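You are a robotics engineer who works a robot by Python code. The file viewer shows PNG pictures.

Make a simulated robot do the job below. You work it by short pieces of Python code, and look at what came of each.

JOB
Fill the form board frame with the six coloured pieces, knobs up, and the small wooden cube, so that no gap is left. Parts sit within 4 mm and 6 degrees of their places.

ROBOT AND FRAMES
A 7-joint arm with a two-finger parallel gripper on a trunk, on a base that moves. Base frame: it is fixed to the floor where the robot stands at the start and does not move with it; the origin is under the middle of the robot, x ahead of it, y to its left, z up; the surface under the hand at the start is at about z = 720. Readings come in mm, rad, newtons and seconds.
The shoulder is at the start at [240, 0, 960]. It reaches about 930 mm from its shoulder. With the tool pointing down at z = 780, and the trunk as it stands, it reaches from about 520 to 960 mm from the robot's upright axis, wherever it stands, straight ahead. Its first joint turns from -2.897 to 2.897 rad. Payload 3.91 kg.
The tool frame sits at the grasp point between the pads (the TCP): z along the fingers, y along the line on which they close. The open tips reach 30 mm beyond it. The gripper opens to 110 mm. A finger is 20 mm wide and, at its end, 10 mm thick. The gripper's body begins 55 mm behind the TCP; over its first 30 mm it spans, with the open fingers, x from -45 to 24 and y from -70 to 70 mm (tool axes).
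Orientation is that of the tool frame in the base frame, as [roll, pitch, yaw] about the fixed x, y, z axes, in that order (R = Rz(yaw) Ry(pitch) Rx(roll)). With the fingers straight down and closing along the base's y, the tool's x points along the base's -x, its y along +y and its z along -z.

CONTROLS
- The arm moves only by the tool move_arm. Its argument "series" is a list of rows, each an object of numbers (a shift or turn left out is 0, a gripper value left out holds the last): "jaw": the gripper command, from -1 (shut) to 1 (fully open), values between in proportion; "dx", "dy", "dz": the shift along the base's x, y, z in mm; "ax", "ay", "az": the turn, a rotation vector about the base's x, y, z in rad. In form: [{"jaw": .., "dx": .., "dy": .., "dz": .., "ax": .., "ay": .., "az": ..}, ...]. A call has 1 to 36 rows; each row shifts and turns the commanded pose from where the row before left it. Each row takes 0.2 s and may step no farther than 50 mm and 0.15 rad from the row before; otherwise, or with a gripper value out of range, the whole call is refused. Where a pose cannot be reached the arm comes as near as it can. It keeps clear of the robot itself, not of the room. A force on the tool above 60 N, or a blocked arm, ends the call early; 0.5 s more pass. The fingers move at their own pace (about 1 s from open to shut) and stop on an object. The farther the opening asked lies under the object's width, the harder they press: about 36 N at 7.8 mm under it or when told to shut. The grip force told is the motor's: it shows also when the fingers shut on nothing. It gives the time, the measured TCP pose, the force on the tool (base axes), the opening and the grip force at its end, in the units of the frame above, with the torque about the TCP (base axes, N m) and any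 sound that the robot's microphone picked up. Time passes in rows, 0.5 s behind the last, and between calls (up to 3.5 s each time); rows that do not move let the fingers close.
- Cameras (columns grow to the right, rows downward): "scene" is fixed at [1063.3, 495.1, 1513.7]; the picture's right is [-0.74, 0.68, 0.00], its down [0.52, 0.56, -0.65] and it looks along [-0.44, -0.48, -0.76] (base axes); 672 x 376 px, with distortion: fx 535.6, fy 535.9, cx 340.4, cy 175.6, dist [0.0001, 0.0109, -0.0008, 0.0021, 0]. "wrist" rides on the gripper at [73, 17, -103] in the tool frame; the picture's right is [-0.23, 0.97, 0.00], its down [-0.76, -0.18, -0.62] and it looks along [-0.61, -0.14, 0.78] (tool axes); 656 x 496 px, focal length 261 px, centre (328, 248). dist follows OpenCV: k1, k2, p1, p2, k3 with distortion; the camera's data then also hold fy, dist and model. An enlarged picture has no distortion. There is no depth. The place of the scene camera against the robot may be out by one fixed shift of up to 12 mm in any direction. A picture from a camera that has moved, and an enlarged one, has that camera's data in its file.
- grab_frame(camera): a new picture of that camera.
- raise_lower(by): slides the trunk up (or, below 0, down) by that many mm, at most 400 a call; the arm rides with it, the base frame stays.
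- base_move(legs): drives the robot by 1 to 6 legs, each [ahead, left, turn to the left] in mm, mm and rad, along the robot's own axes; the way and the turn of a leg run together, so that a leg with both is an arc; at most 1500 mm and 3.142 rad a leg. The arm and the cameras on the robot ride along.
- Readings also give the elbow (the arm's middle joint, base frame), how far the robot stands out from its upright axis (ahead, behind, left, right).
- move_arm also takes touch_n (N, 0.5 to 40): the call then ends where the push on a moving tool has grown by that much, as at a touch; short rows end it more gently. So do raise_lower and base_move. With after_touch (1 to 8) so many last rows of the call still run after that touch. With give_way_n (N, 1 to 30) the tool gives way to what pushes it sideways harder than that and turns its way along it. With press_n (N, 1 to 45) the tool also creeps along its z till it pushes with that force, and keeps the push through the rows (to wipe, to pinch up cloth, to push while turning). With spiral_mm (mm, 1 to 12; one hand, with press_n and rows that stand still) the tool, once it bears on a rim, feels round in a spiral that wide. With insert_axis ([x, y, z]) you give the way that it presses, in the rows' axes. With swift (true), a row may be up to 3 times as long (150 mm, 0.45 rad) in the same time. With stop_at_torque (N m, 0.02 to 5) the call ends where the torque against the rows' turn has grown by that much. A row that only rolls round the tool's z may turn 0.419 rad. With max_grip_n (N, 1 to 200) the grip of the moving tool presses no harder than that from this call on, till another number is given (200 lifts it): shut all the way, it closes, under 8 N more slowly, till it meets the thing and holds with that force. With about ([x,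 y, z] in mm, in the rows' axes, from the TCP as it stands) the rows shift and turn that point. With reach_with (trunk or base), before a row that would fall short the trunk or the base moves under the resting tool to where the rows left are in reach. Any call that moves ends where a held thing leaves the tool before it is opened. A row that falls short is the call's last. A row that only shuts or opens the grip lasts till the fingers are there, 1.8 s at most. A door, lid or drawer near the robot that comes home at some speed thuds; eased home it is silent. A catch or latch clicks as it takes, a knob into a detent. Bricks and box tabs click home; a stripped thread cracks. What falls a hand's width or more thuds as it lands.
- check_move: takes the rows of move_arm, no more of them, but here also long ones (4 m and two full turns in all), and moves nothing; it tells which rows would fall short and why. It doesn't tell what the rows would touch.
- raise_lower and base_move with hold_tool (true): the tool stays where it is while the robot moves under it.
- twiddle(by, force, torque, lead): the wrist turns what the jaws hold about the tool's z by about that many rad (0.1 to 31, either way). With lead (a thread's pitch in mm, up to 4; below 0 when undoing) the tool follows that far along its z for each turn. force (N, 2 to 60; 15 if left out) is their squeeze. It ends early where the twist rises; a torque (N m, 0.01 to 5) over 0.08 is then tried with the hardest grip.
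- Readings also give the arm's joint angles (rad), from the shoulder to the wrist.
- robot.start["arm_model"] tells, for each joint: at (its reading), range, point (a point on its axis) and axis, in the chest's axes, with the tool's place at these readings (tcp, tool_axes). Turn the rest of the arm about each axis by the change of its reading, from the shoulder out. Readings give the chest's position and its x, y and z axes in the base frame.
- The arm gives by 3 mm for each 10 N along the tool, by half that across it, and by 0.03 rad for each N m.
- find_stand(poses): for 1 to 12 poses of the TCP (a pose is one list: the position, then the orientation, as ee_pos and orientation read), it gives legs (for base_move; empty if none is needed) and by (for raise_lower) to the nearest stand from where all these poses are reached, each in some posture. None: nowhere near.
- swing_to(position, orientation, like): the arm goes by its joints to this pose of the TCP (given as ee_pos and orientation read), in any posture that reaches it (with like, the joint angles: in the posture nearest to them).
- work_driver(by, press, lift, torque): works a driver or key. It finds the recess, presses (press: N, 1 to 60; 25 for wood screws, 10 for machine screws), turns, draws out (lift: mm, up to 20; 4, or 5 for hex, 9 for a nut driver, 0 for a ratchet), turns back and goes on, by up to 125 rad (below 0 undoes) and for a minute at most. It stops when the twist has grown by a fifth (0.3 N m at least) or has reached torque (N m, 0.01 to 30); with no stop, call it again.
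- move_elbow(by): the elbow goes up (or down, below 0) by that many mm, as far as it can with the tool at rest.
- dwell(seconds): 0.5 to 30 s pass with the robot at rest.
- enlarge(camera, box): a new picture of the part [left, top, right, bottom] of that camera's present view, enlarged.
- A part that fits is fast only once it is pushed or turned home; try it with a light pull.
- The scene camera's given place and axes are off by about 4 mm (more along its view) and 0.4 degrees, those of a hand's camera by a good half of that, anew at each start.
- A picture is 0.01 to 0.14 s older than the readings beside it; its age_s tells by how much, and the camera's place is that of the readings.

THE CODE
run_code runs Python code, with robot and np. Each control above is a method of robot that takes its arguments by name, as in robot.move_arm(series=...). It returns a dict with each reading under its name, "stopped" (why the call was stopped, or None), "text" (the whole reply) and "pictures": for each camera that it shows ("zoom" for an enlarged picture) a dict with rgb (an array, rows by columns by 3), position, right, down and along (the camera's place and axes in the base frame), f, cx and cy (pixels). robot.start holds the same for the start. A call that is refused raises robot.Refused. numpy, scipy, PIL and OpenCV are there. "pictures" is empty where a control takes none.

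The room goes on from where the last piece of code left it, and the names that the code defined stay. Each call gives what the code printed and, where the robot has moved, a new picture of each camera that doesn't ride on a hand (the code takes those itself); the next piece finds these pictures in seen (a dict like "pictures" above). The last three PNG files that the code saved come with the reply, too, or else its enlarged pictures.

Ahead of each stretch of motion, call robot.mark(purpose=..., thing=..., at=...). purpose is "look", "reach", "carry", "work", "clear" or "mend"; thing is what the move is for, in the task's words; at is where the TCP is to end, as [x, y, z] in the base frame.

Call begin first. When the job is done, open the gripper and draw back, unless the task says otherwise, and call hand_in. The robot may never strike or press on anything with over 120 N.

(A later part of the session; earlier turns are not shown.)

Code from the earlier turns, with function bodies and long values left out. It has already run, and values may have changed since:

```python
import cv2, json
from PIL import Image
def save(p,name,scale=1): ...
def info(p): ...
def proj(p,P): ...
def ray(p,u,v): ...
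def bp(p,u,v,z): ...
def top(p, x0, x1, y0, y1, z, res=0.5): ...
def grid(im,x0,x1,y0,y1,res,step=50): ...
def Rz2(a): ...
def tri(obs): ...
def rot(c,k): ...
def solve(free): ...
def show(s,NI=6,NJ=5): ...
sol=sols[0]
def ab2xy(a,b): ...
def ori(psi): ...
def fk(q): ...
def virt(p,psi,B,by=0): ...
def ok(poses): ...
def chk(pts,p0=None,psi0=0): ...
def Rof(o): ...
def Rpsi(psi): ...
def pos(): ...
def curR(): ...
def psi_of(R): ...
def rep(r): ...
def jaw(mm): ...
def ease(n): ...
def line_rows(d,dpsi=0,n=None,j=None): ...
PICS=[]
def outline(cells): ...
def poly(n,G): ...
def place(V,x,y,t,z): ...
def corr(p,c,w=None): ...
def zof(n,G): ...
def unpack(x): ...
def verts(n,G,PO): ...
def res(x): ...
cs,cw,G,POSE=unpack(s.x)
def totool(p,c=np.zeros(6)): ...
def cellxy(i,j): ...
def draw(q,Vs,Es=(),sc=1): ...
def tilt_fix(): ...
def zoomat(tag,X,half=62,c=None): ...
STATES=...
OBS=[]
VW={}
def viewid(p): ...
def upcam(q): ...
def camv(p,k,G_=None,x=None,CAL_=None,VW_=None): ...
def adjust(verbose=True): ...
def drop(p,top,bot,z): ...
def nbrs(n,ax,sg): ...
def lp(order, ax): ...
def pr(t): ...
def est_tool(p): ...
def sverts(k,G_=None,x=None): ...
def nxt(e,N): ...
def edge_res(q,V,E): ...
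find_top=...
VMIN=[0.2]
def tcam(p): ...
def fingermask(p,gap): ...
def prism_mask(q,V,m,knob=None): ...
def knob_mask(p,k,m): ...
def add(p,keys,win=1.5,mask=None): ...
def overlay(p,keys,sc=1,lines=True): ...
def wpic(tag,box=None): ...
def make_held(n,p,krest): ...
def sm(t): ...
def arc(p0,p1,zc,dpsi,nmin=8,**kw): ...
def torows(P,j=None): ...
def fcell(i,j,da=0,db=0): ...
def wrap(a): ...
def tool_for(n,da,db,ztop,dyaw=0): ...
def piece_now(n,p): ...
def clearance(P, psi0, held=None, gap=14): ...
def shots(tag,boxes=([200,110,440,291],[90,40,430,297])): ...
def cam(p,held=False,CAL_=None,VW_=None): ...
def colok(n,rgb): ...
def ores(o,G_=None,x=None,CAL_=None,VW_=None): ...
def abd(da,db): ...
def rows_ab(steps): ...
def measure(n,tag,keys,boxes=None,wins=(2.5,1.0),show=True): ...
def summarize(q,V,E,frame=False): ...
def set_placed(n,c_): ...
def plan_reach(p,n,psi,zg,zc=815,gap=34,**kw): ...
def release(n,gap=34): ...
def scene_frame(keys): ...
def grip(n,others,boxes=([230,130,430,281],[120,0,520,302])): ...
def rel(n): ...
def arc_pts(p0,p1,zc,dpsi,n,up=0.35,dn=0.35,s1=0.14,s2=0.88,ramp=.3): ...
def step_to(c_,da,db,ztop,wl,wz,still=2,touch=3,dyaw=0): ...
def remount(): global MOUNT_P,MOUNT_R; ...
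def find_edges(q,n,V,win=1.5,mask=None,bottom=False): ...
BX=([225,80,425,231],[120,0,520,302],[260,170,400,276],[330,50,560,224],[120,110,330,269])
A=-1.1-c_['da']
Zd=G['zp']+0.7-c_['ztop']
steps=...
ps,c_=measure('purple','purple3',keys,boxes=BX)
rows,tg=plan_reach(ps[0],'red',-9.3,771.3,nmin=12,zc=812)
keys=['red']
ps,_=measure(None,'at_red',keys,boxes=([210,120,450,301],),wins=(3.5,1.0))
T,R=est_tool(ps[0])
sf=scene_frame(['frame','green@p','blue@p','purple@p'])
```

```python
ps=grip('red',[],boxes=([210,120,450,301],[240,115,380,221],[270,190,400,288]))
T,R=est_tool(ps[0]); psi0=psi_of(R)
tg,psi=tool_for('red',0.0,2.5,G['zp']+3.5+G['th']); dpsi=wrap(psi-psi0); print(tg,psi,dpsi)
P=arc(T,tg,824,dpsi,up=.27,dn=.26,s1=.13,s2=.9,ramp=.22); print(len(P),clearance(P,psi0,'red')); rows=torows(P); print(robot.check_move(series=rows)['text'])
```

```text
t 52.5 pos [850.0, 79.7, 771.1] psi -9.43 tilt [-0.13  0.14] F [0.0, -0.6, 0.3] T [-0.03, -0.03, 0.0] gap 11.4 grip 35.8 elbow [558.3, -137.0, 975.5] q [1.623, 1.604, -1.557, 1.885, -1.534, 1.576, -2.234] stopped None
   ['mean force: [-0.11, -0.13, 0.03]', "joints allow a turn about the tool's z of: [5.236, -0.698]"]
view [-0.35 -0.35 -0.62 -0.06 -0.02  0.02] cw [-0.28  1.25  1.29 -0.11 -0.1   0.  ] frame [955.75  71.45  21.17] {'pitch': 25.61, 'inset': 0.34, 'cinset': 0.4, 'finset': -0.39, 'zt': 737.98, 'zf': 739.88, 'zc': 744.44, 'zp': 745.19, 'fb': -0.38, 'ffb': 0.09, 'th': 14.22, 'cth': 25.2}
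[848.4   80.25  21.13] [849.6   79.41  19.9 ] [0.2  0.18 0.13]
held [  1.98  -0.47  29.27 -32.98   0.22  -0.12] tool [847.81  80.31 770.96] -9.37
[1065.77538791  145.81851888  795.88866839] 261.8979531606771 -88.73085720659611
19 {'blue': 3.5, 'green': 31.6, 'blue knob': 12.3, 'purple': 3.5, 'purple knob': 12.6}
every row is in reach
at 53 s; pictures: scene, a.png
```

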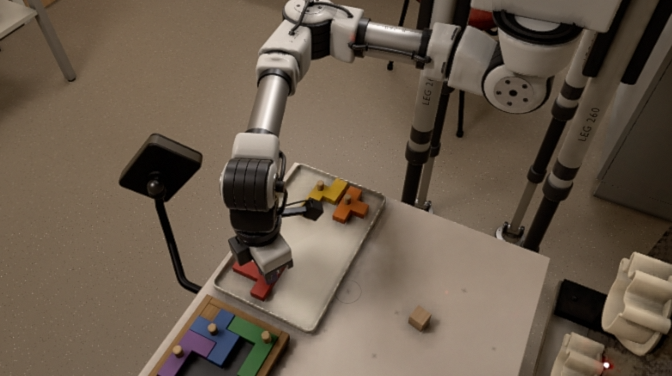

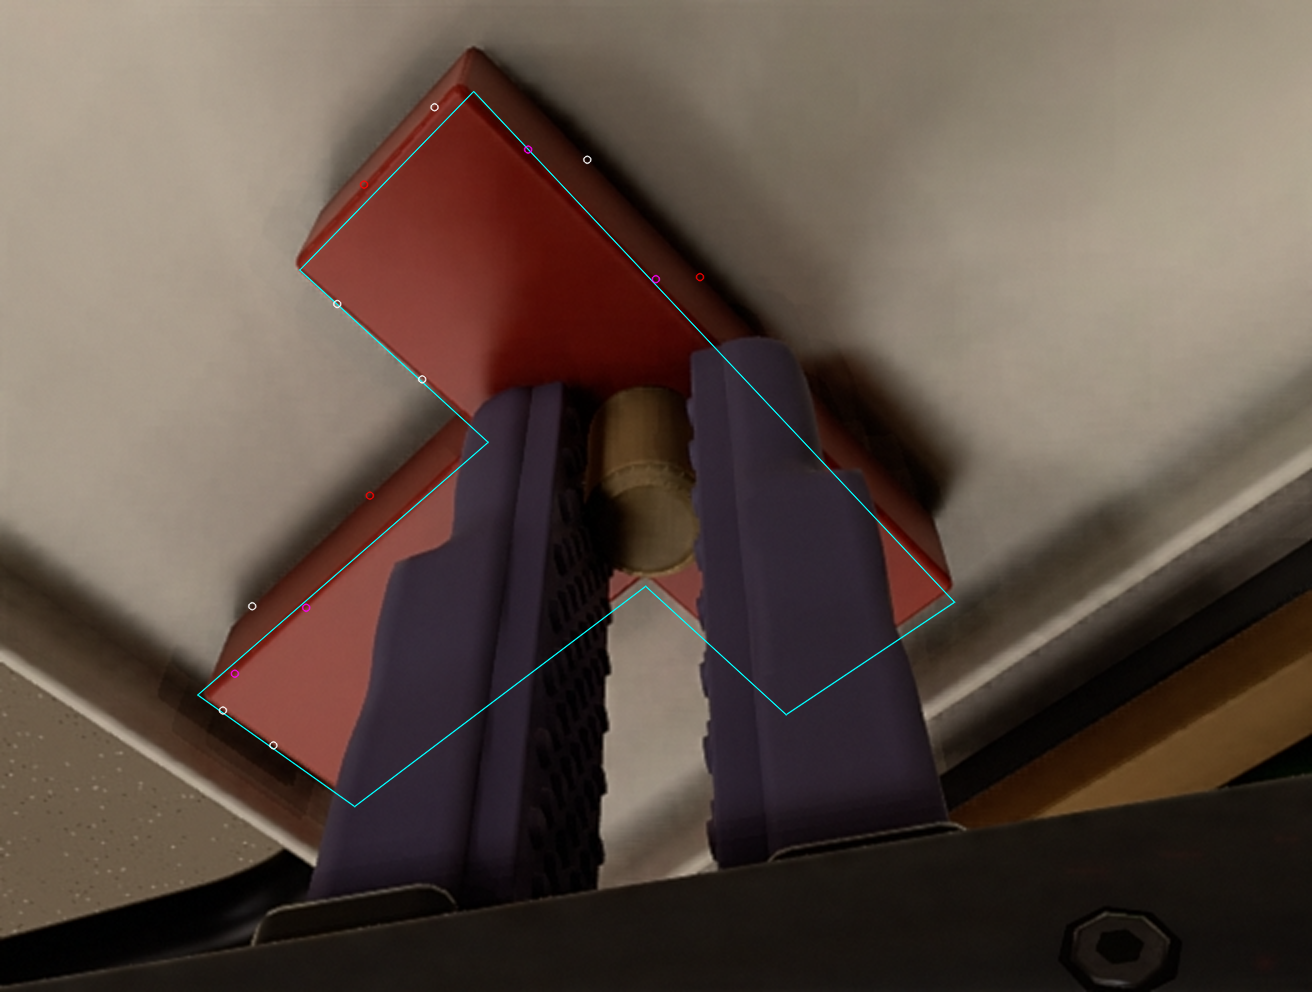

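```python
def find_edges(q,n,V,win=1.5,mask=None,bottom=False):
    N=len(V)//2; VMIN[0]=0.12; E=find_top(q,n,V[:N],win=win,mask=mask,step=1.0,margin=1.3)
    if n=='cube': E=E[E[:,4]<0]
    if bottom and n!='frame':
        VMIN[0]=0.06; B=find_top(q,n,V[N:],win=min(win,1.2),mask=mask,step=1.5); B=B[B[:,4]>0.2]; B[:,0]+=N; B[:,4]*=-1
        tp=proj(q,V[:N]).astype(np.float32); B=B[[cv2.pointPolygonTest(tp,(float(u),float(v)),True)<-4 for u,v in B[:,1:3]]] if len(B) else B
        E=np.r_[E,B]
    return E
def fingermask(p,gap):
    q=tcam(p); m=np.zeros(p['rgb'].shape[:2],np.uint8)
    for sg in(-1,1):
        for (z0,z1,t,w) in [(-30.3,-10,10.6,10.2),(-12,60,15.5,10.6)]:
            P=np.array([(x,sg*y,z) for x in(-w,w) for y in(gap/2+0.2,gap/2+t) for z in(z0,z1)])
            cv2.fillConvexPoly(m,cv2.convexHull(np.int32(proj(q,P))),1)
    B=np.array([(95,314),(536,248),(660,300),(660,500),(60,500)],float); B=(B-[328,248])/260.8*p['f']+[p['cx'],p['cy']]
    cv2.fillPoly(m,[np.int32(B)],1); return m>0
OBS[:]=[o for o in OBS if o['k']!='red@g']; adjust(False)
def regrip_fit(n,ps,others):
    T,R=est_tool(ps[0]); x=STATES[n]['x'].copy(); ey=Rz2(np.radians(psi_of(R)))[:,1]
    x[:2]+=ey*(-0.45-(x[:2]-T[:2])@ey); STATES[n+'@g']['x']=x
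    for win in(0.9,0.7):
        for p in ps: add(p,[n+'@g']+others,win)
        adjust(False)
    print(STATES[n]['x'].round(2),STATES[n+'@g']['x'].round(2),STATES[n+'@g']['sd'].round(2)); make_held(n,ps[0],n+'@g'); STATES[n+'@h']['prior'][1][:]=[.3,.3,.4,.25,.25,.25]
    im=overlay(ps[0],[n+'@g']+others,2); m=cv2.resize(fingermask(ps[0],ps[0]['gap']).astype(np.uint8),None,fx=2,fy=2); cv2.drawContours(im,cv2.findContours(m,cv2.RETR_LIST,cv2.CHAIN_APPROX_SIMPLE)[0],-1,(255,255,0),1)
    Image.fromarray(im).save('a.png')
VW[viewid(ps[0])]=np.array([-0.35,-0.35,-0.62,-0.06,-0.02,0.02])
regrip_fit('red',ps,[]); print(G)
```

```text
[848.38  80.27  21.13] [848.28  79.59  21.32] [0.2 0.2 0.2]
held [  0.11  -0.46  30.72 -32.21   0.12  -0.23] tool [848.38  80.11 770.22] -9.4
{'pitch': 25.62073349447546, 'inset': 0.3517061646091615, 'cinset': 0.4093101848366573, 'finset': -0.3712349833146685, 'wall': np.float64(11.52369799820143), 'zt': 738.0114479985732, 'zf': 739.8568961006837, 'zc': 744.4860418048473, 'fb': -0.3602104289505288, 'ffb': 0.10162158549402957, 'zp': 745.1990576601847, 'th': 13.975050089862705, 'cth': 25.21896485424566}
at 53 s; pictures: a.png
```

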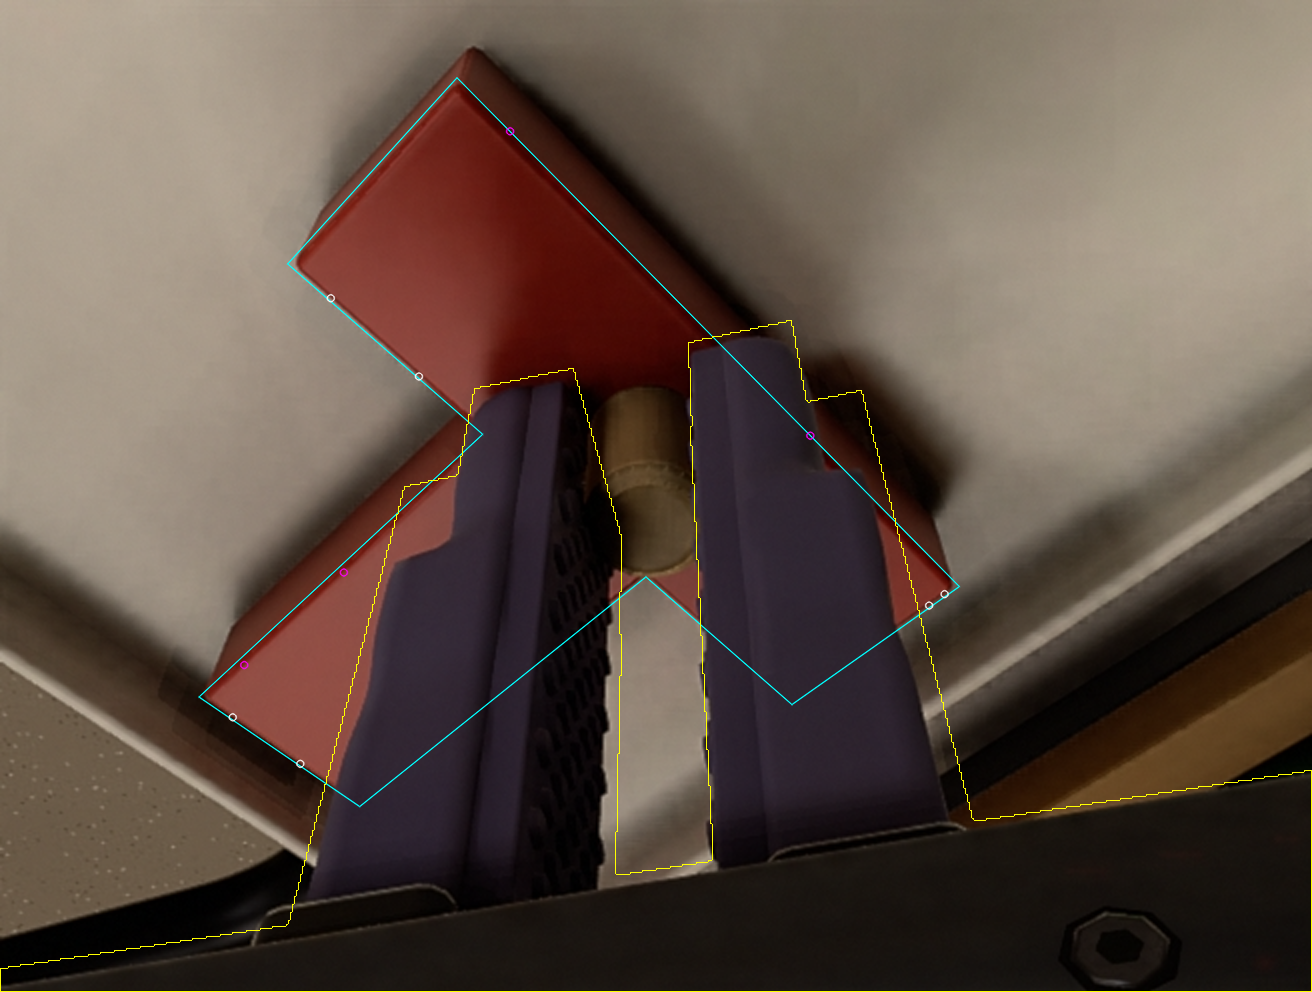

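```python
pa=[p for p in PICS if p['tag']=='at_red'][0]; pb=ps[0]
def shifts(pa,pb,spots,s=70):
    ga=cv2.cvtColor(pa['rgb'],cv2.COLOR_RGB2GRAY).astype(np.float32); gb=cv2.cvtColor(pb['rgb'],cv2.COLOR_RGB2GRAY).astype(np.float32)
    for (y,x) in spots:
        A=cv2.GaussianBlur(ga,(0,0),1)[y:y+s,x:x+s]; B=cv2.GaussianBlur(gb,(0,0),1)[y:y+s,x:x+s]
        gy,gx=np.gradient((A+B)/2); M=np.c_[gx.ravel(),gy.ravel(),A.ravel(),np.ones(A.size)]
        w,v=np.linalg.eigh(M[:,:2].T@M[:,:2]); n=v[:,1]; M=np.c_[M[:,:2]@n,M[:,2:]]
        print((y,x),'normal',n.round(2),'shift px',np.linalg.lstsq(M,(A-B).ravel(),rcond=None)[0][0].round(2))
shifts(pa,pb,[(230,585),(310,585),(320,0)])
print(est_tool(pa)[0].round(2),est_tool(pb)[0].round(2))
```

```text
(230, 585) normal [0.55 0.83] shift px -0.73
(310, 585) normal [0.52 0.85] shift px -0.3
(320, 0) normal [-0.55  0.84] shift px 0.16
[848.35  80.06 770.22] [848.38  80.11 770.22]
at 53 s; pictures: none, as the robot has not moved
```

```python
STATES['red@h']['prior'][1][3]=0.45
T,R=est_tool(ps[0]); psi0=psi_of(R)
tg,psi=tool_for('red',0.0,2.3,G['zp']+3.5+G['th']); dpsi=wrap(psi-psi0); print(tg,psi,dpsi)
P=arc(T,tg,824,dpsi,up=.27,dn=.26,s1=.13,s2=.9,ramp=.22); print(len(P),clearance(P,psi0,'red')); rows=torows(P)
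robot.mark(purpose='carry',thing='red piece',at=[float(tg[0]),float(tg[1]),777.5])
r=rep(robot.move_arm(series=rows+[dict()]*3))
keys=['frame','red@h','green@p','blue@p','purple@p']
BX=([210,120,450,301],[120,0,520,302],[240,115,380,221],[330,110,560,284],[120,130,330,289])
ps,c_=measure('red','hov_red',keys,boxes=BX,wins=(3,1.5,0.9))
print(rel('green'),rel('blue'),rel('purple')); Image.fromarray(overlay(ps[1],keys,2)).save('b.png')
```

```text
[1065.58337617  143.76655128  794.88579722] 260.43919132094 -90.1579405238088
19 {'blue': 3.5, 'green': 32.6, 'blue knob': 13.3, 'purple': 3.5, 'purple knob': 13.6}
t 56.8 pos [1065.4, 143.0, 796.1] psi -99.21 tilt [0.19 0.12] F [0.4, 0.5, 0.1] T [-0.01, -0.03, 0.0] gap 11.4 grip 35.7 elbow [719.2, 52.4, 987.7] q [0.93, 1.658, -1.625, 0.803, -1.466, 1.593, -1.058] stopped None
   ['mean force: [-0.23, -0.16, -0.58]', "joints allow a turn about the tool's z of: [4.014, -1.92]"]
{'da': 0.68, 'db': 1.56, 'ztop': 764.11, 'dyaw': 0.32, 'tilt': [0.43, 0.01], 'T': [1066.56, 143.39, 796.3], 'X': [1065.95, 143.41, 764.11]} held [  0.26  -0.46  30.71 -32.2    0.18   0.1 ]
view [ 0.25 -0.56  0.53  0.01  0.02  0.05] cw [-0.27  1.4   1.39 -0.08 -0.09 -0.  ] frame [955.72  71.55  21.18] {'pitch': 25.61, 'inset': 0.34, 'cinset': 0.4, 'finset': -0.35, 'zt': 738.01, 'zf': 739.82, 'zc': 744.5, 'zp': 745.19, 'fb': -0.36, 'ffb': 0.16, 'th': 14.07, 'cth': 25.2}
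[-0.03  0.68 -0.14] [-0.51 -0.35  0.06] [-0.94 -0.48  0.31]
at 57 s; pictures: scene, a.png, b.png
```

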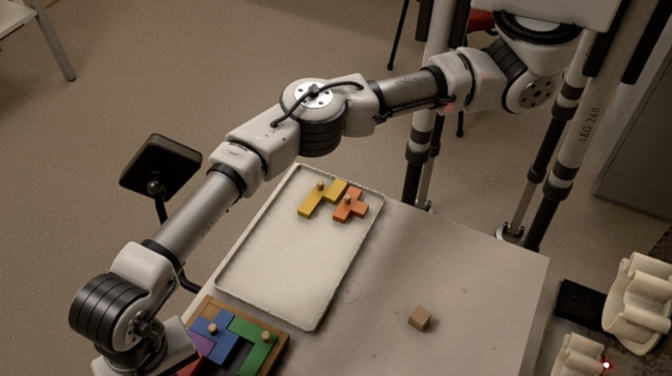

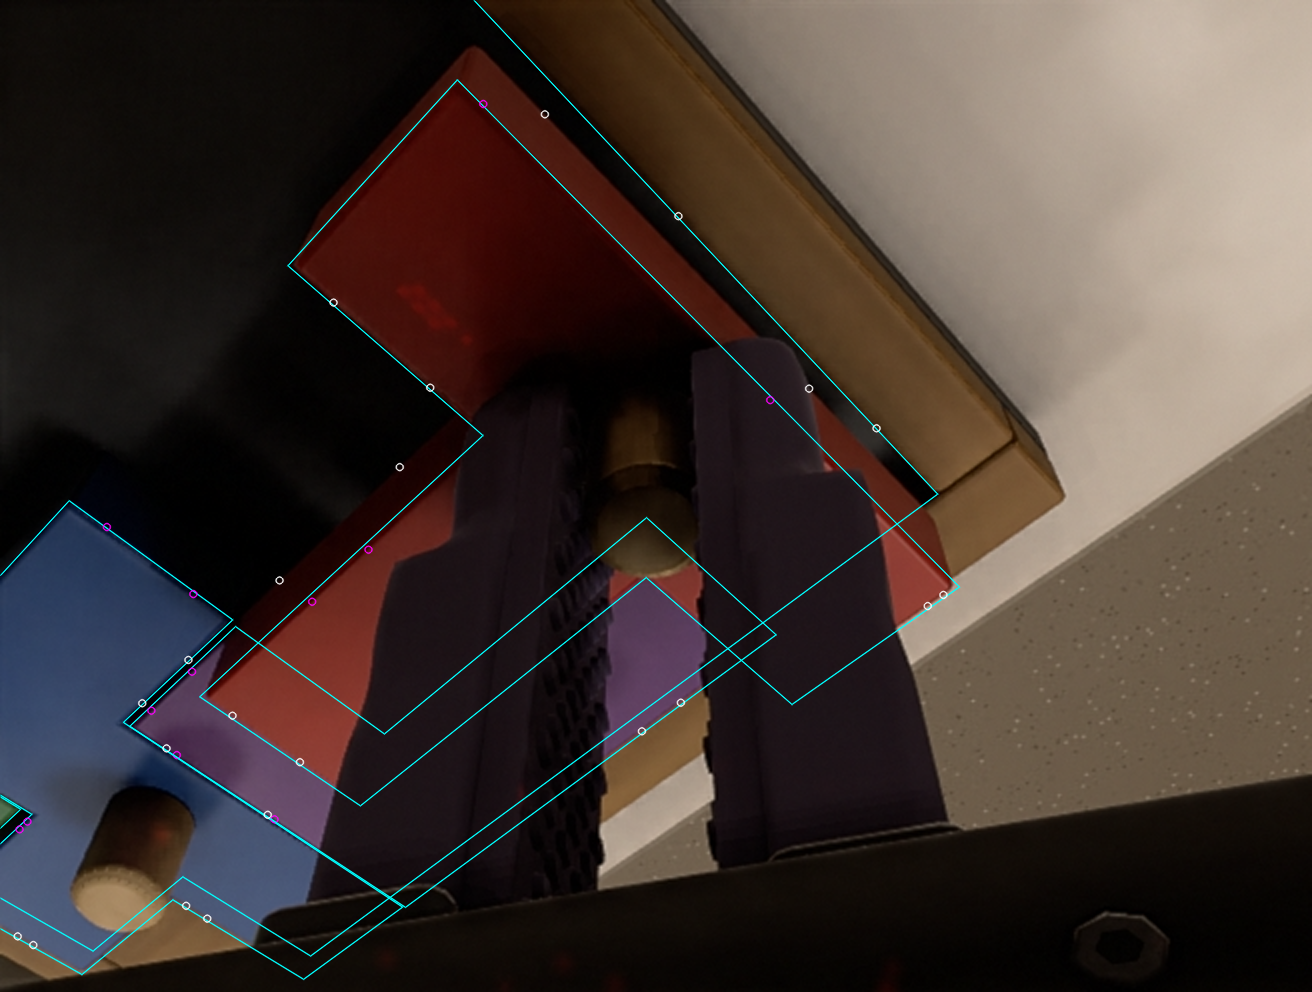

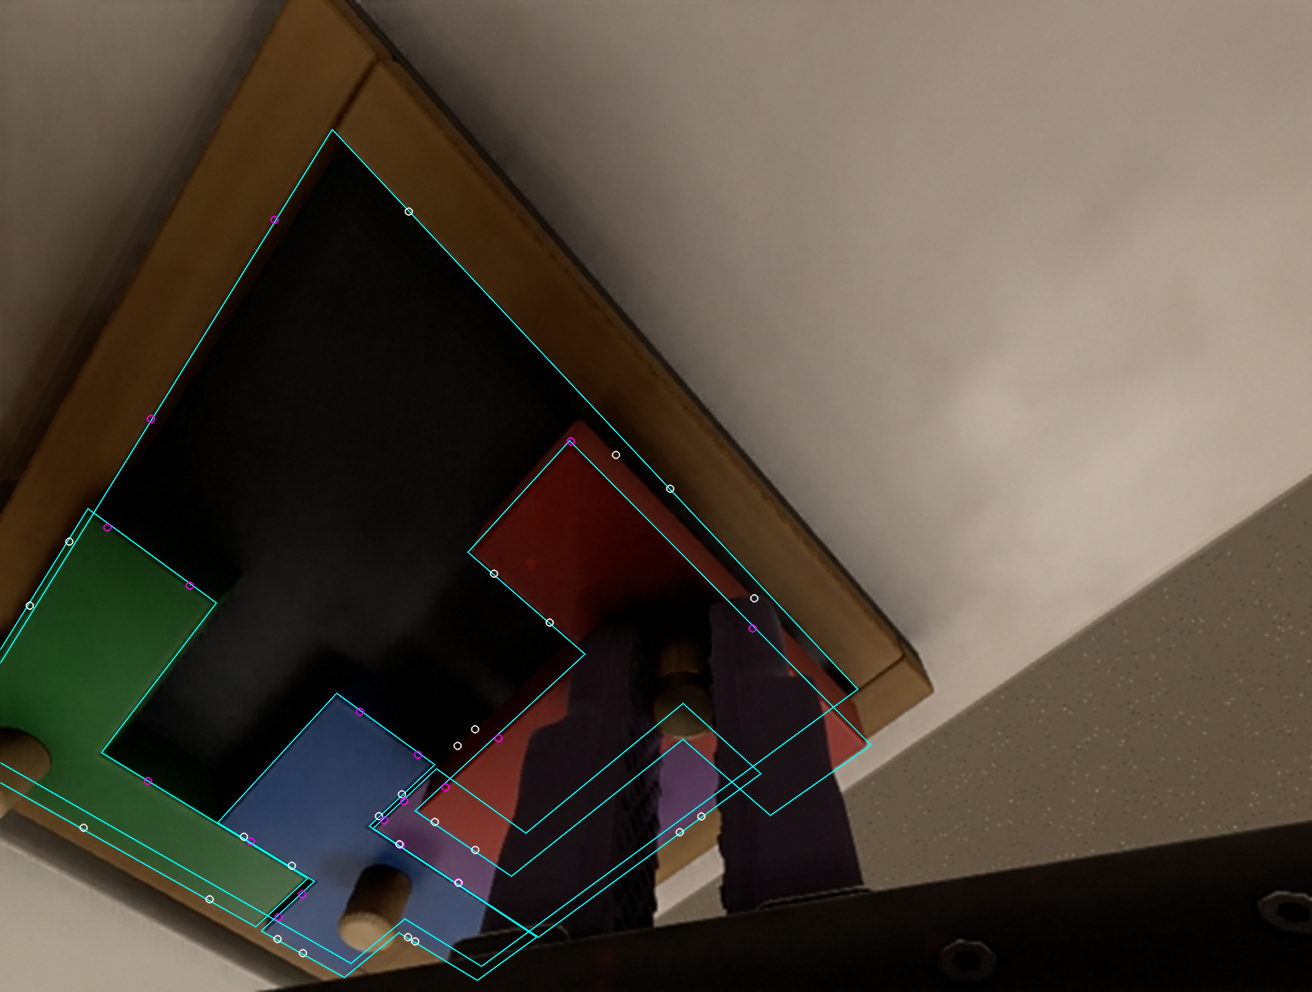

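```python
r=step_to(c_,-0.5,1.4,G['zp']+1.2,[.6,.4,0,0,0,0,0],[.03,.09,.18,.22,.22,.17,.09],dyaw=0.1)
ps,c_=measure('red','red2',keys,boxes=BX,wins=(3,1.5,0.9)); print(rel('green'),rel('blue'),rel('purple'))
```

```text
step [ -1.18  -0.16 -17.72  -0.22]
t 58.8 pos [1064.0, 142.1, 777.5] psi -99.56 tilt [0.31 0.1 ] F [-0.3, 0.0, 0.5] T [0.0, 0.01, 0.01] gap 11.4 grip 36.4 elbow [715.6, 47.4, 978.0] q [0.941, 1.634, -1.635, 0.82, -1.475, 1.567, -1.042] stopped None
   ['mean force: [-0.31, -0.06, -0.28]', "joints allow a turn about the tool's z of: [4.014, -1.92]"]
{'da': -0.68, 'db': 0.89, 'ztop': 745.59, 'dyaw': -0.34, 'tilt': [0.44, 0.18], 'T': [1065.46, 142.59, 777.89], 'X': [1064.84, 142.32, 745.59]} held [ 4.800e-01 -4.300e-01  3.051e+01 -3.230e+01 -2.000e-02  2.100e-01]
view [ 0.2  -0.11  0.07  0.05  0.06  0.04] cw [-0.25  1.42  1.43 -0.07 -0.09 -0.01] frame [955.7   71.59  21.19] {'pitch': 25.6, 'inset': 0.33, 'cinset': 0.4, 'finset': -0.36, 'zt': 738.04, 'zf': 739.85, 'zc': 744.52, 'zp': 745.21, 'fb': -0.34, 'ffb': 0.17, 'th': 14.08, 'cth': 25.18}
[-0.03  0.68 -0.14] [-0.51 -0.36  0.07] [-0.96 -0.52  0.29]
at 59 s; pictures: scene, a.png
```

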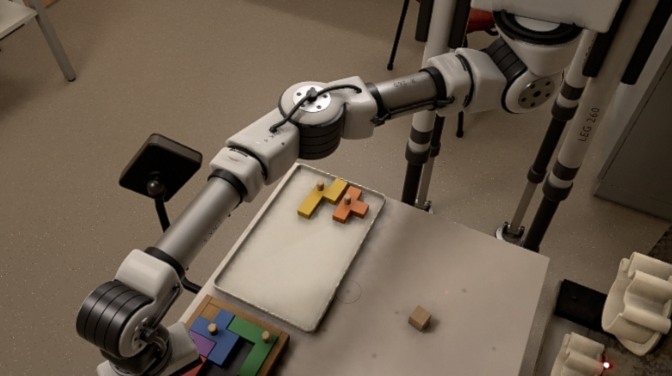

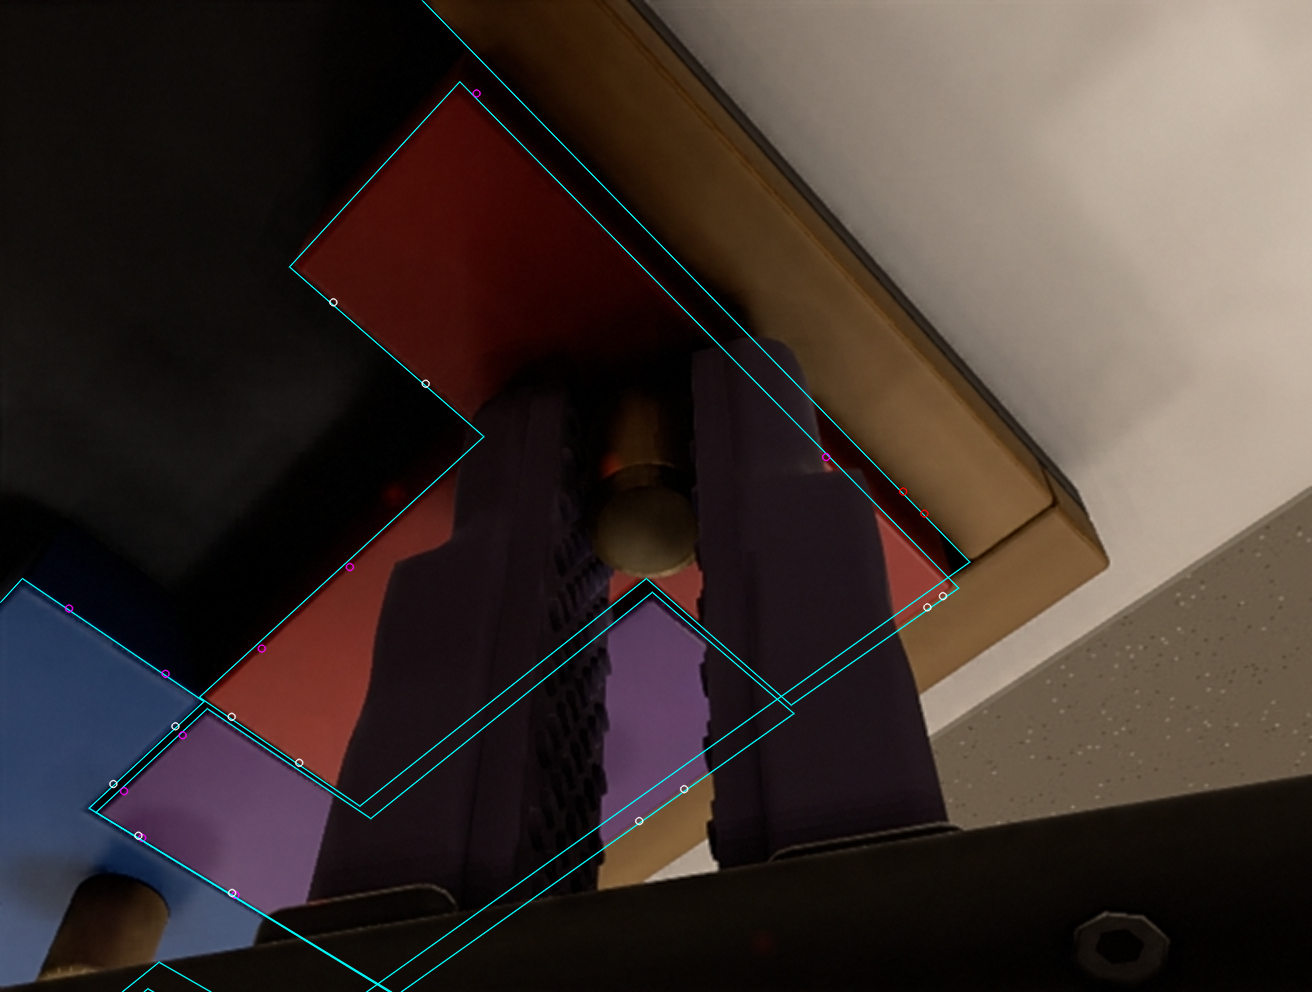

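```python
def nobottom(n,tags):
    N=len(poly(n,G))
    for o in OBS:
        if o['k']==n+'@h' and o['p']['tag'] in tags: o['S']=o['S'][o['S'][:,0]<N]; o.pop('J',None)
    OBS[:]=[o for o in OBS if len(o['S'])]
def shots(tag,boxes):
    ps=[wpic(tag,b) for b in boxes]
    for p in ps: p['nobottom']=not tag.startswith('hov')
    return ps
nobottom('red',['red2']); adjust(False); c_=piece_now('red',ps[0]); print({k:np.round(v,2) for k,v in c_.items()})
A=0.95-c_['da']; B=-1.0-c_['db']
r=rep(robot.move_arm(series=rows_ab([(.35*A,.3*B,0,0.05),(.45*A,.4*B,0,0.05),(.2*A,.3*B,-0.3)])+[dict()]*3,touch_n=6))
ps,c_=measure('red','red3',keys,boxes=BX,wins=(3,1.5,0.9)); print(rel('green'),rel('blue'),rel('purple'))
```

```text
{'da': np.float64(-0.56), 'db': np.float64(1.09), 'ztop': np.float64(745.77), 'dyaw': np.float64(-0.19), 'tilt': array([0.35, 0.09]), 'T': array([1065.5 ,  142.61,  777.9 ]), 'X': array([1064.93,  142.55,  745.77])}
t 60.2 pos [1065.4, 141.9, 777.4] psi -99.56 tilt [0.31 0.1 ] F [-0.9, 0.1, 0.5] T [0.01, -0.02, -0.02] gap 11.4 grip 36.2 elbow [712.3, 50.6, 981.4] q [0.934, 1.634, -1.635, 0.805, -1.475, 1.569, -1.051] stopped None
   ['mean force: [-0.17, 0.57, -0.19]', "joints allow a turn about the tool's z of: [4.014, -1.92]"]
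{'da': 0.57, 'db': -0.54, 'ztop': 745.72, 'dyaw': -0.2, 'tilt': [0.43, 0.2], 'T': [1067.23, 141.47, 777.85], 'X': [1066.65, 141.41, 745.72]} held [  0.29  -0.41  30.64 -32.14  -0.     0.16]
view [-0.77  0.1  -0.25  0.04  0.01 -0.02] cw [-0.28  1.44  1.4  -0.06 -0.09 -0.01] frame [955.77  71.55  21.19] {'pitch': 25.61, 'inset': 0.33, 'cinset': 0.4, 'finset': -0.35, 'zt': 737.99, 'zf': 739.79, 'zc': 744.48, 'zp': 745.16, 'fb': -0.33, 'ffb': 0.18, 'th': 14.1, 'cth': 25.2}
[-0.04  0.67 -0.13] [-0.52 -0.36  0.07] [-0.99 -0.53  0.27]
at 60 s; pictures: scene, a.png
```

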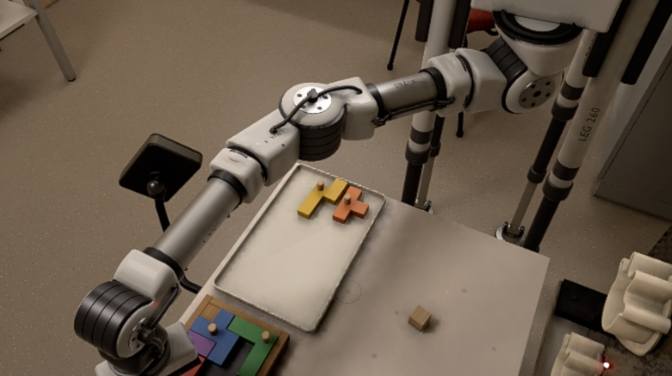

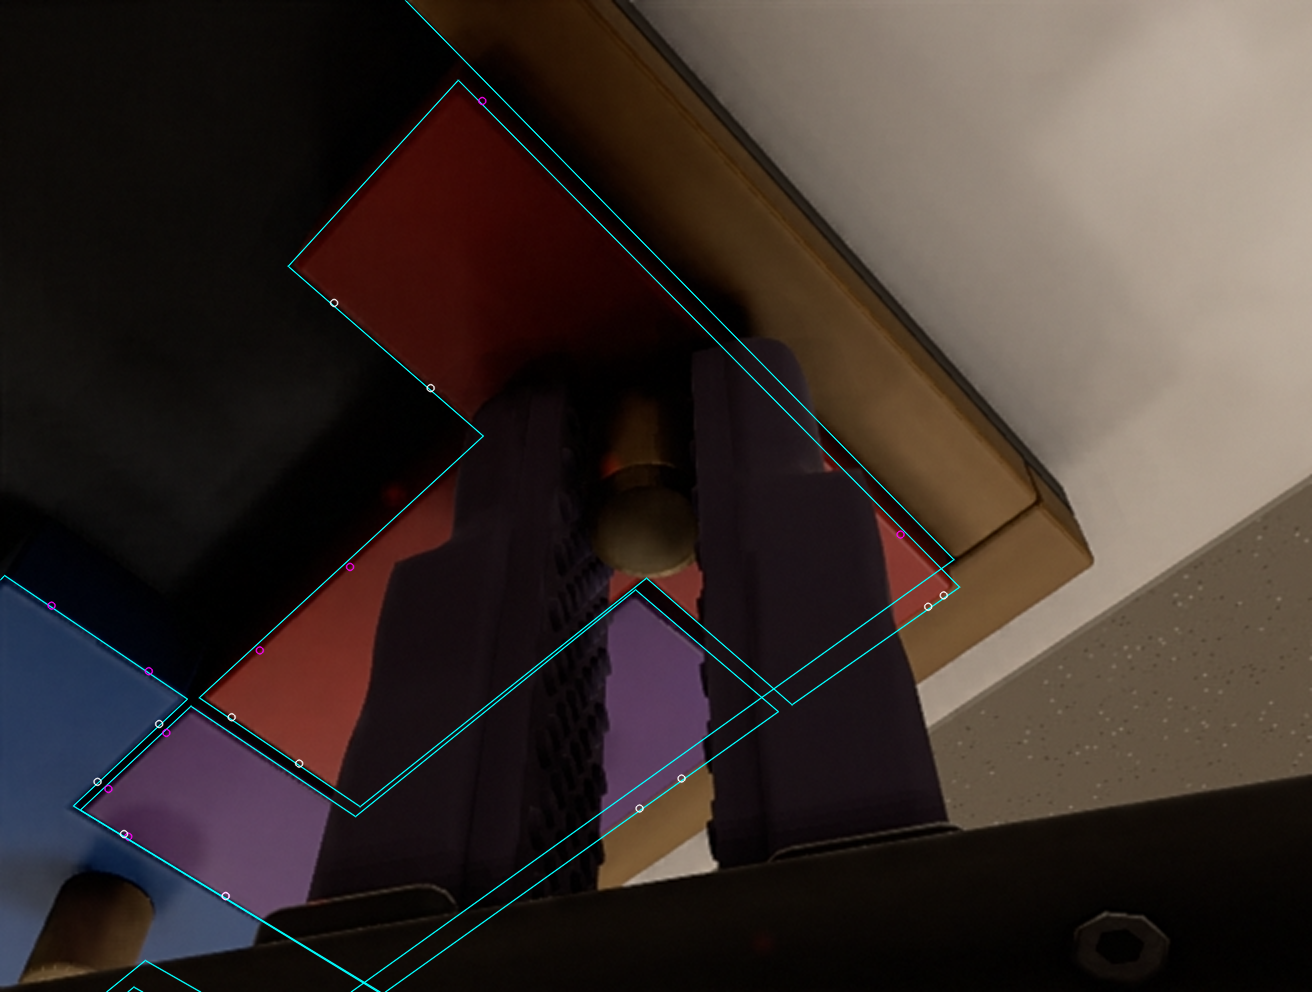

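```python
set_placed('red',c_)
B0=np.array([166.2,63.4]); B1=np.array([135,52.]); dh=-10.
def vv(x,y,z,psi):
    p=Rz2(np.radians(-dh))@(np.array([x,y])-B1)+B0; return (p[0],p[1],z,psi-dh)
Y=STATES['yellow']['x'][:2]; O=STATES['orange']['x'][:2]; Cb=STATES['cube']['x'][:2]
Yp=fcell(*sol['yellow'][0]); Op=fcell(*sol['orange'][0]); Cq=fcell(*sol['cube'][0])
print(vv(*Y,825,-109.6))
seq=[(*Y,825,-109.6),(*Y,770,-109.6),(*Y,825,-109.6),(*((Y+Yp)/2),825,-200),(*Yp,825,-289.6),(*Yp,776,-289.6),(*Yp,815,-289.6),(*O,815,-280),(*O,770,-280),(*O,825,-280),(*((O+Op)/2),825,-190),(*Op,825,-100),(*Op,776,-100),(*Op,815,-100),(*Cb,800,-83),(*Cb,763,-83),(*Cb,820,-83),(*Cq,820,-69),(*Cq,776,-69)]
print(chk([(*pos()[:2],820,-99.6)]+[vv(*s) for s in seq],pos(),-99.6))
```

```text
(np.float64(694.9789559428491), np.float64(102.0558635115876), 825, -99.6)
every row is in reach
at 60 s; pictures: scene
```

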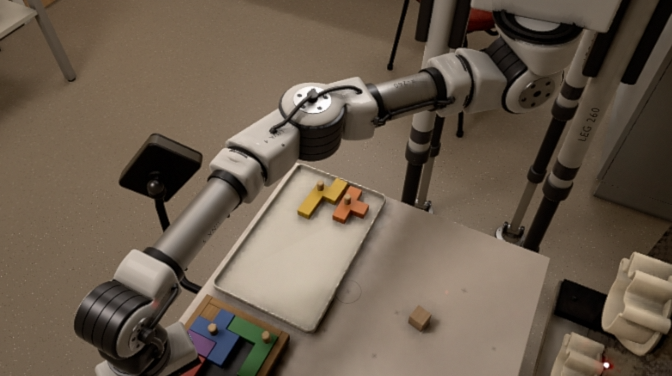

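```python
T,R=est_tool(ps[0]); psi0=psi_of(R); tg=np.array([695,102,820.])
P=arc(T,tg,820,0,nmin=12,up=.28,dn=.2,s1=.13,s2=1.0); print(len(P),clearance(P,psi0,None,34)); rows=torows(P); print(robot.check_move(series=rows)['text'])
robot.mark(purpose='reach',thing='yellow piece',at=[float(Y[0]),float(Y[1]),771.])
r=rep(robot.move_arm(series=[dict(jaw=jaw(34))]+rows))
r=rep(robot.base_move(legs=[[-33,2,float(np.radians(-10))]])); print(r['text'])
keys=['yellow','orange']
ps,_=measure(None,'hov_yellow',keys,boxes=([160,30,500,287],[200,90,440,271]),wins=(5,2.5,1.0))
T,R=est_tool(ps[0]); print('tool',T.round(2),psi_of(R),'yellow',STATES['yellow']['x'].round(2))
```

```text
15 {'red': 2.7, 'red knob': 21.9, 'purple': 44.8, 'blue': 44.8, 'green': 44.8}
every row is in reach
t 64.0 pos [693.2, 102.4, 819.4] psi -99.56 tilt [ 0.34 -0.02] F [0.4, 0.9, -1.1] T [0.02, 0.02, 0.04] gap 34.5 grip 0.0 elbow [461.4, -173.0, 1022.1] q [1.925, 1.716, -1.424, 2.391, -1.361, 1.562, -0.443] stopped None
   ["joints allow a turn about the tool's z of: [1.92, -2.618]"]
t 65.3 pos [660.8, 1.3, 819.8] psi -109.47 tilt [0.32 0.04] F [0.3, -0.2, 0.8] T [0.01, -0.02, 0.02] gap 34.5 grip 0.1 elbow [381.9, -230.6, 1020.4] q [1.923, 1.714, -1.426, 2.389, -1.361, 1.562, -0.443] stopped None
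time_s: 65.3
ee_pos: [660.8, 1.3, 819.8]
orientation: [-3.139, -0.005, 1.231]
contact_force: [0.3, -0.2, 0.8]
wrist_torque: [0.01, -0.02, 0.02]
finger_gap: 34.5
gripper_force: 0.1
joint angles: [1.923, 1.714, -1.426, 2.389, -1.361, 1.562, -0.443]
elbow: [381.9, -230.6, 1020.4]
trunk travel left (down, up): [-479.0, 204.0]
robot x, y, heading: [134.6, 52.7, 0.31]
stands out: [570.0, 340.0, 340.0, 416.0]
chest position: [267.6, 95.3, 963.6]
chest axes: [[0.9523, 0.3053, -0.0001], [-0.3053, 0.9523, -0.0001], [0.0001, 0.0001, 1.0]]
view [-0.25 -0.37 -0.36 -0.03 -0.03 -0.05] cw [-0.27  1.48  1.46 -0.06 -0.1   0.01] frame [955.77  71.57  21.17] {'pitch': 25.61, 'inset': 0.33, 'cinset': 0.4, 'finset': -0.35, 'zt': 738.03, 'zf': 739.81, 'zc': 744.52, 'zp': 745.19, 'fb': -0.34, 'ffb': 0.19, 'th': 14.09, 'cth': 25.19}
tool [6.6187e+02 7.7000e-01 8.2023e+02] -109.57037310935553 yellow [662.53  -1.68  18.39]
at 65 s; pictures: scene, a.png
```

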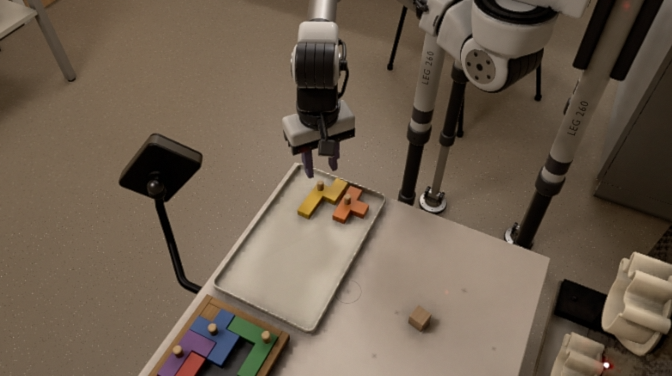

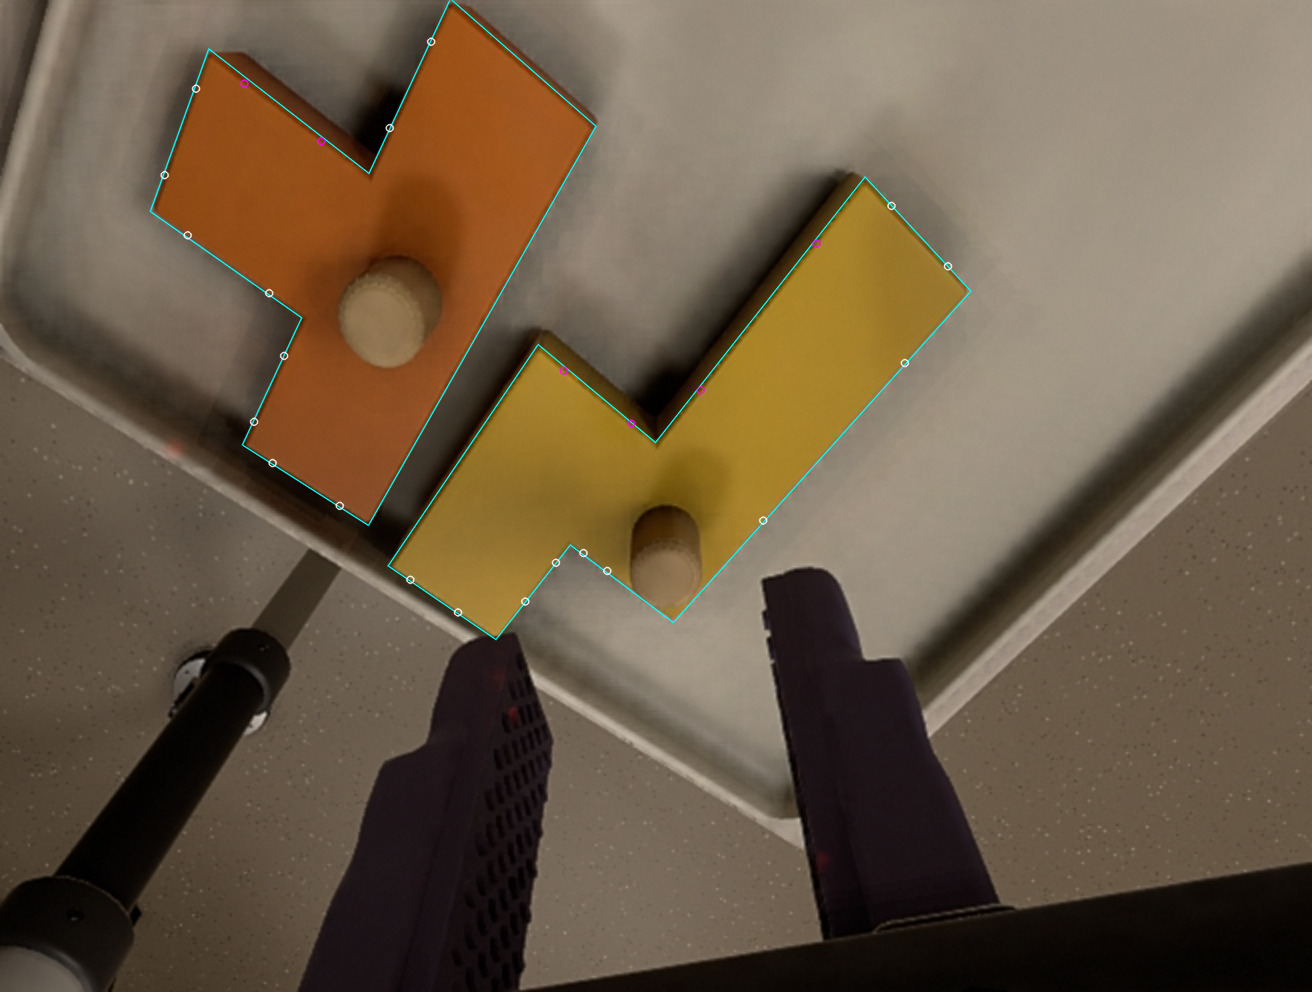

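```python
sf=robot.enlarge(camera='scene',box=[150,296,292,376])['pictures']['zoom']; pk_=['frame','green@p','blue@p','purple@p','red@p']
for win in(2,1): add(sf,pk_,win)
adjust(False); print([rel(n) for n in('green','blue','purple','red')]); Image.fromarray(overlay(sf,pk_,2)).save('b.png')
T,R=est_tool(ps[0]); tg=np.r_[STATES['yellow']['x'][:2],771.2]
rows=line_rows(tg-T,0,n=5); t_=robot.check_move(series=rows)['text']; print(t_)
if 'every' in t_:
    r=rep(robot.move_arm(series=rows+[dict(),dict(jaw=-1),dict()]))
    n='yellow'; STATES[n+'@g']=dict(name=n,held=False,x=STATES[n]['x'].copy(),z='zt')
    ps=shots('grip_yellow',([200,60,460,257],[100,0,500,302],[230,150,400,279]))
    for win in(3,1.2):
        for p in ps: add(p,['orange'],win)
        adjust(False)
    regrip_fit('yellow',ps,['orange'])
```

```text
[array([-0.05,  0.66, -0.11]), array([-0.53, -0.37,  0.07]), array([-0.99, -0.54,  0.26]), array([ 0.32, -0.56, -0.06])]
every row is in reach
t 67.7 pos [661.4, -0.5, 771.3] psi -109.47 tilt [0.32 0.04] F [0.0, 0.4, 0.3] T [0.01, -0.02, -0.01] gap 11.4 grip 35.9 elbow [383.2, -232.5, 995.5] q [1.92, 1.663, -1.567, 2.403, -1.501, 1.503, -0.438] stopped None
   ['mean force: [-0.12, -0.1, 0.33]', "joints allow a turn about the tool's z of: [3.316, -2.443]"]
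[662.55  -1.71  18.4 ] [661.46  -1.28  18.01] [0.27 0.28 0.17]
held [  0.15  -0.72 127.63 -32.84   0.33  -0.4 ] tool [662.29  -1.66 770.87] -109.62
at 68 s; pictures: scene, b.png, a.png
```

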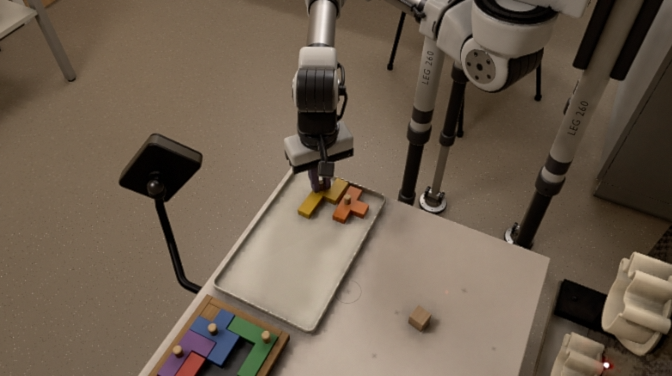

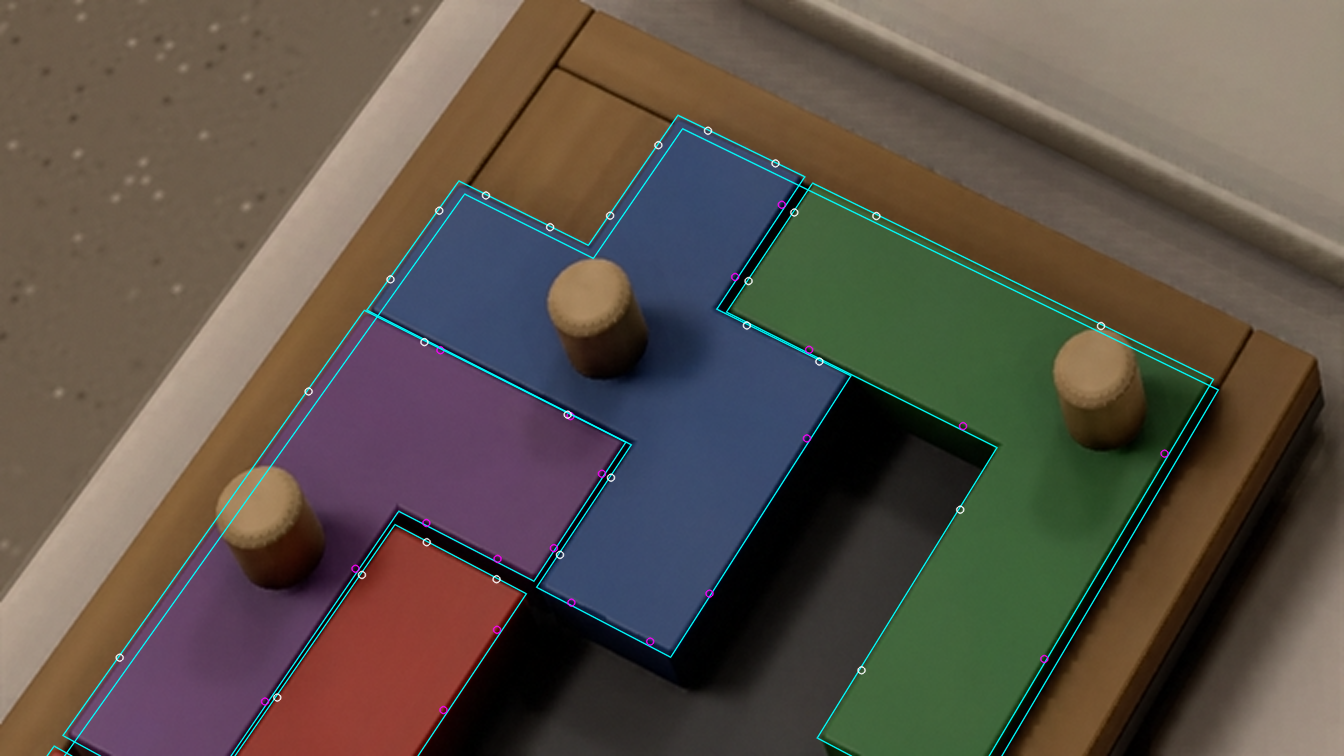

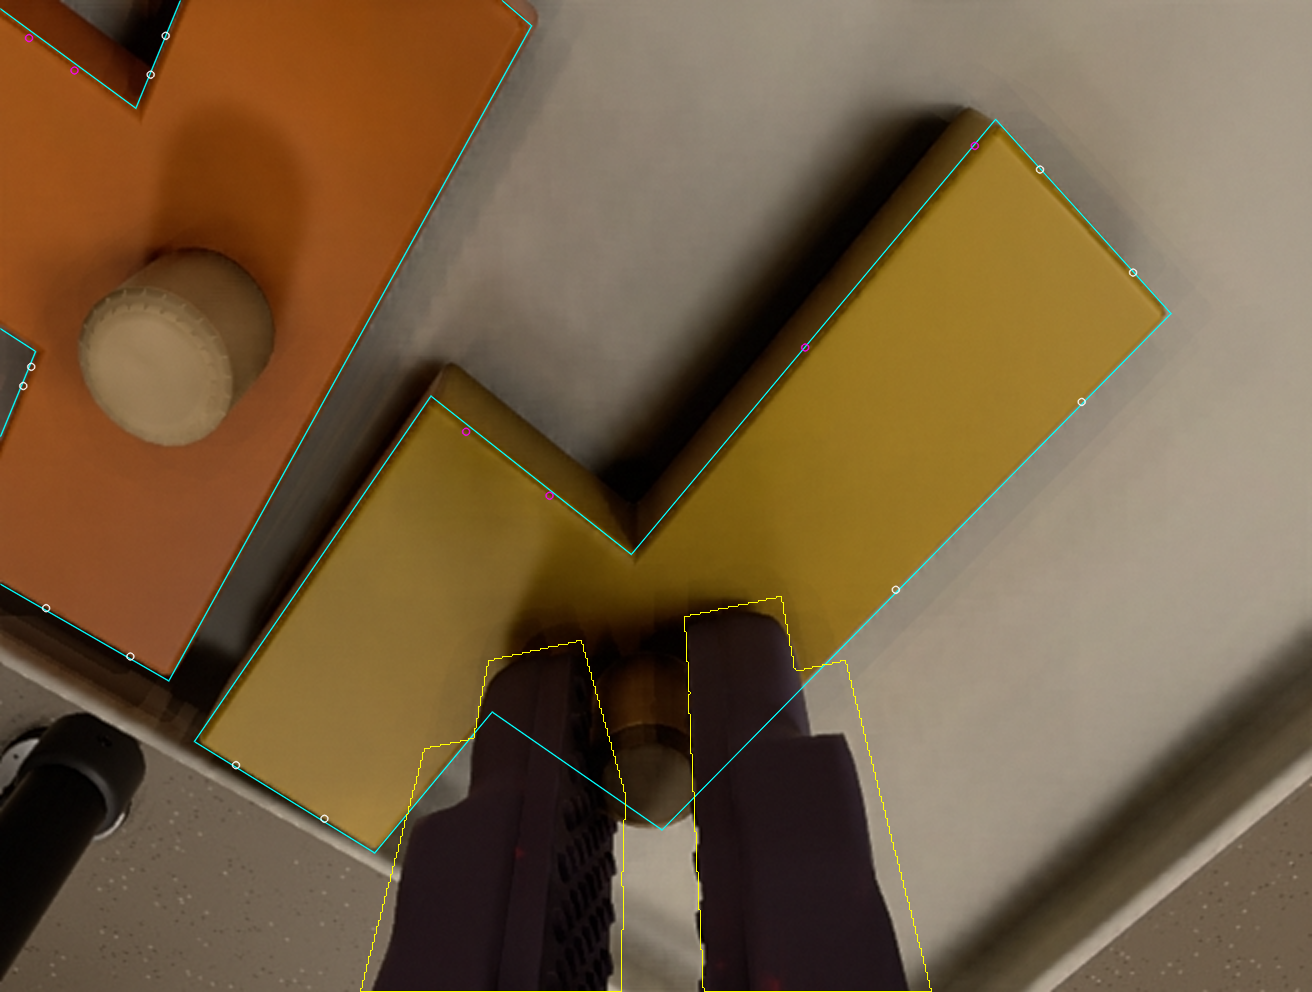

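```python
T,R=est_tool(ps[0]); psi0=psi_of(R)
tg,psi=tool_for('yellow',0.15,0.15,G['zp']+3.5+G['th']); dpsi=wrap(psi-psi0); dpsi=dpsi-360 if dpsi>0 else dpsi; print(tg,psi,dpsi)
P=arc(T,tg,826,dpsi,up=.19,dn=.18,s1=.09,s2=.91,ramp=.16); print(len(P),clearance(P,psi0,'yellow')); rows=torows(P); print(robot.check_move(series=rows)['text'])
```

```text
[999.00480283 171.21441508 795.61625055] 73.54822828751529 -176.82709565591813
32 {'orange': 36.5, 'orange knob': 22.0, 'green': 3.5, 'blue': 3.5, 'blue knob': 14.9, 'purple': 3.5, 'red': 3.5}
every row is in reach
at 68 s; pictures: scene
```

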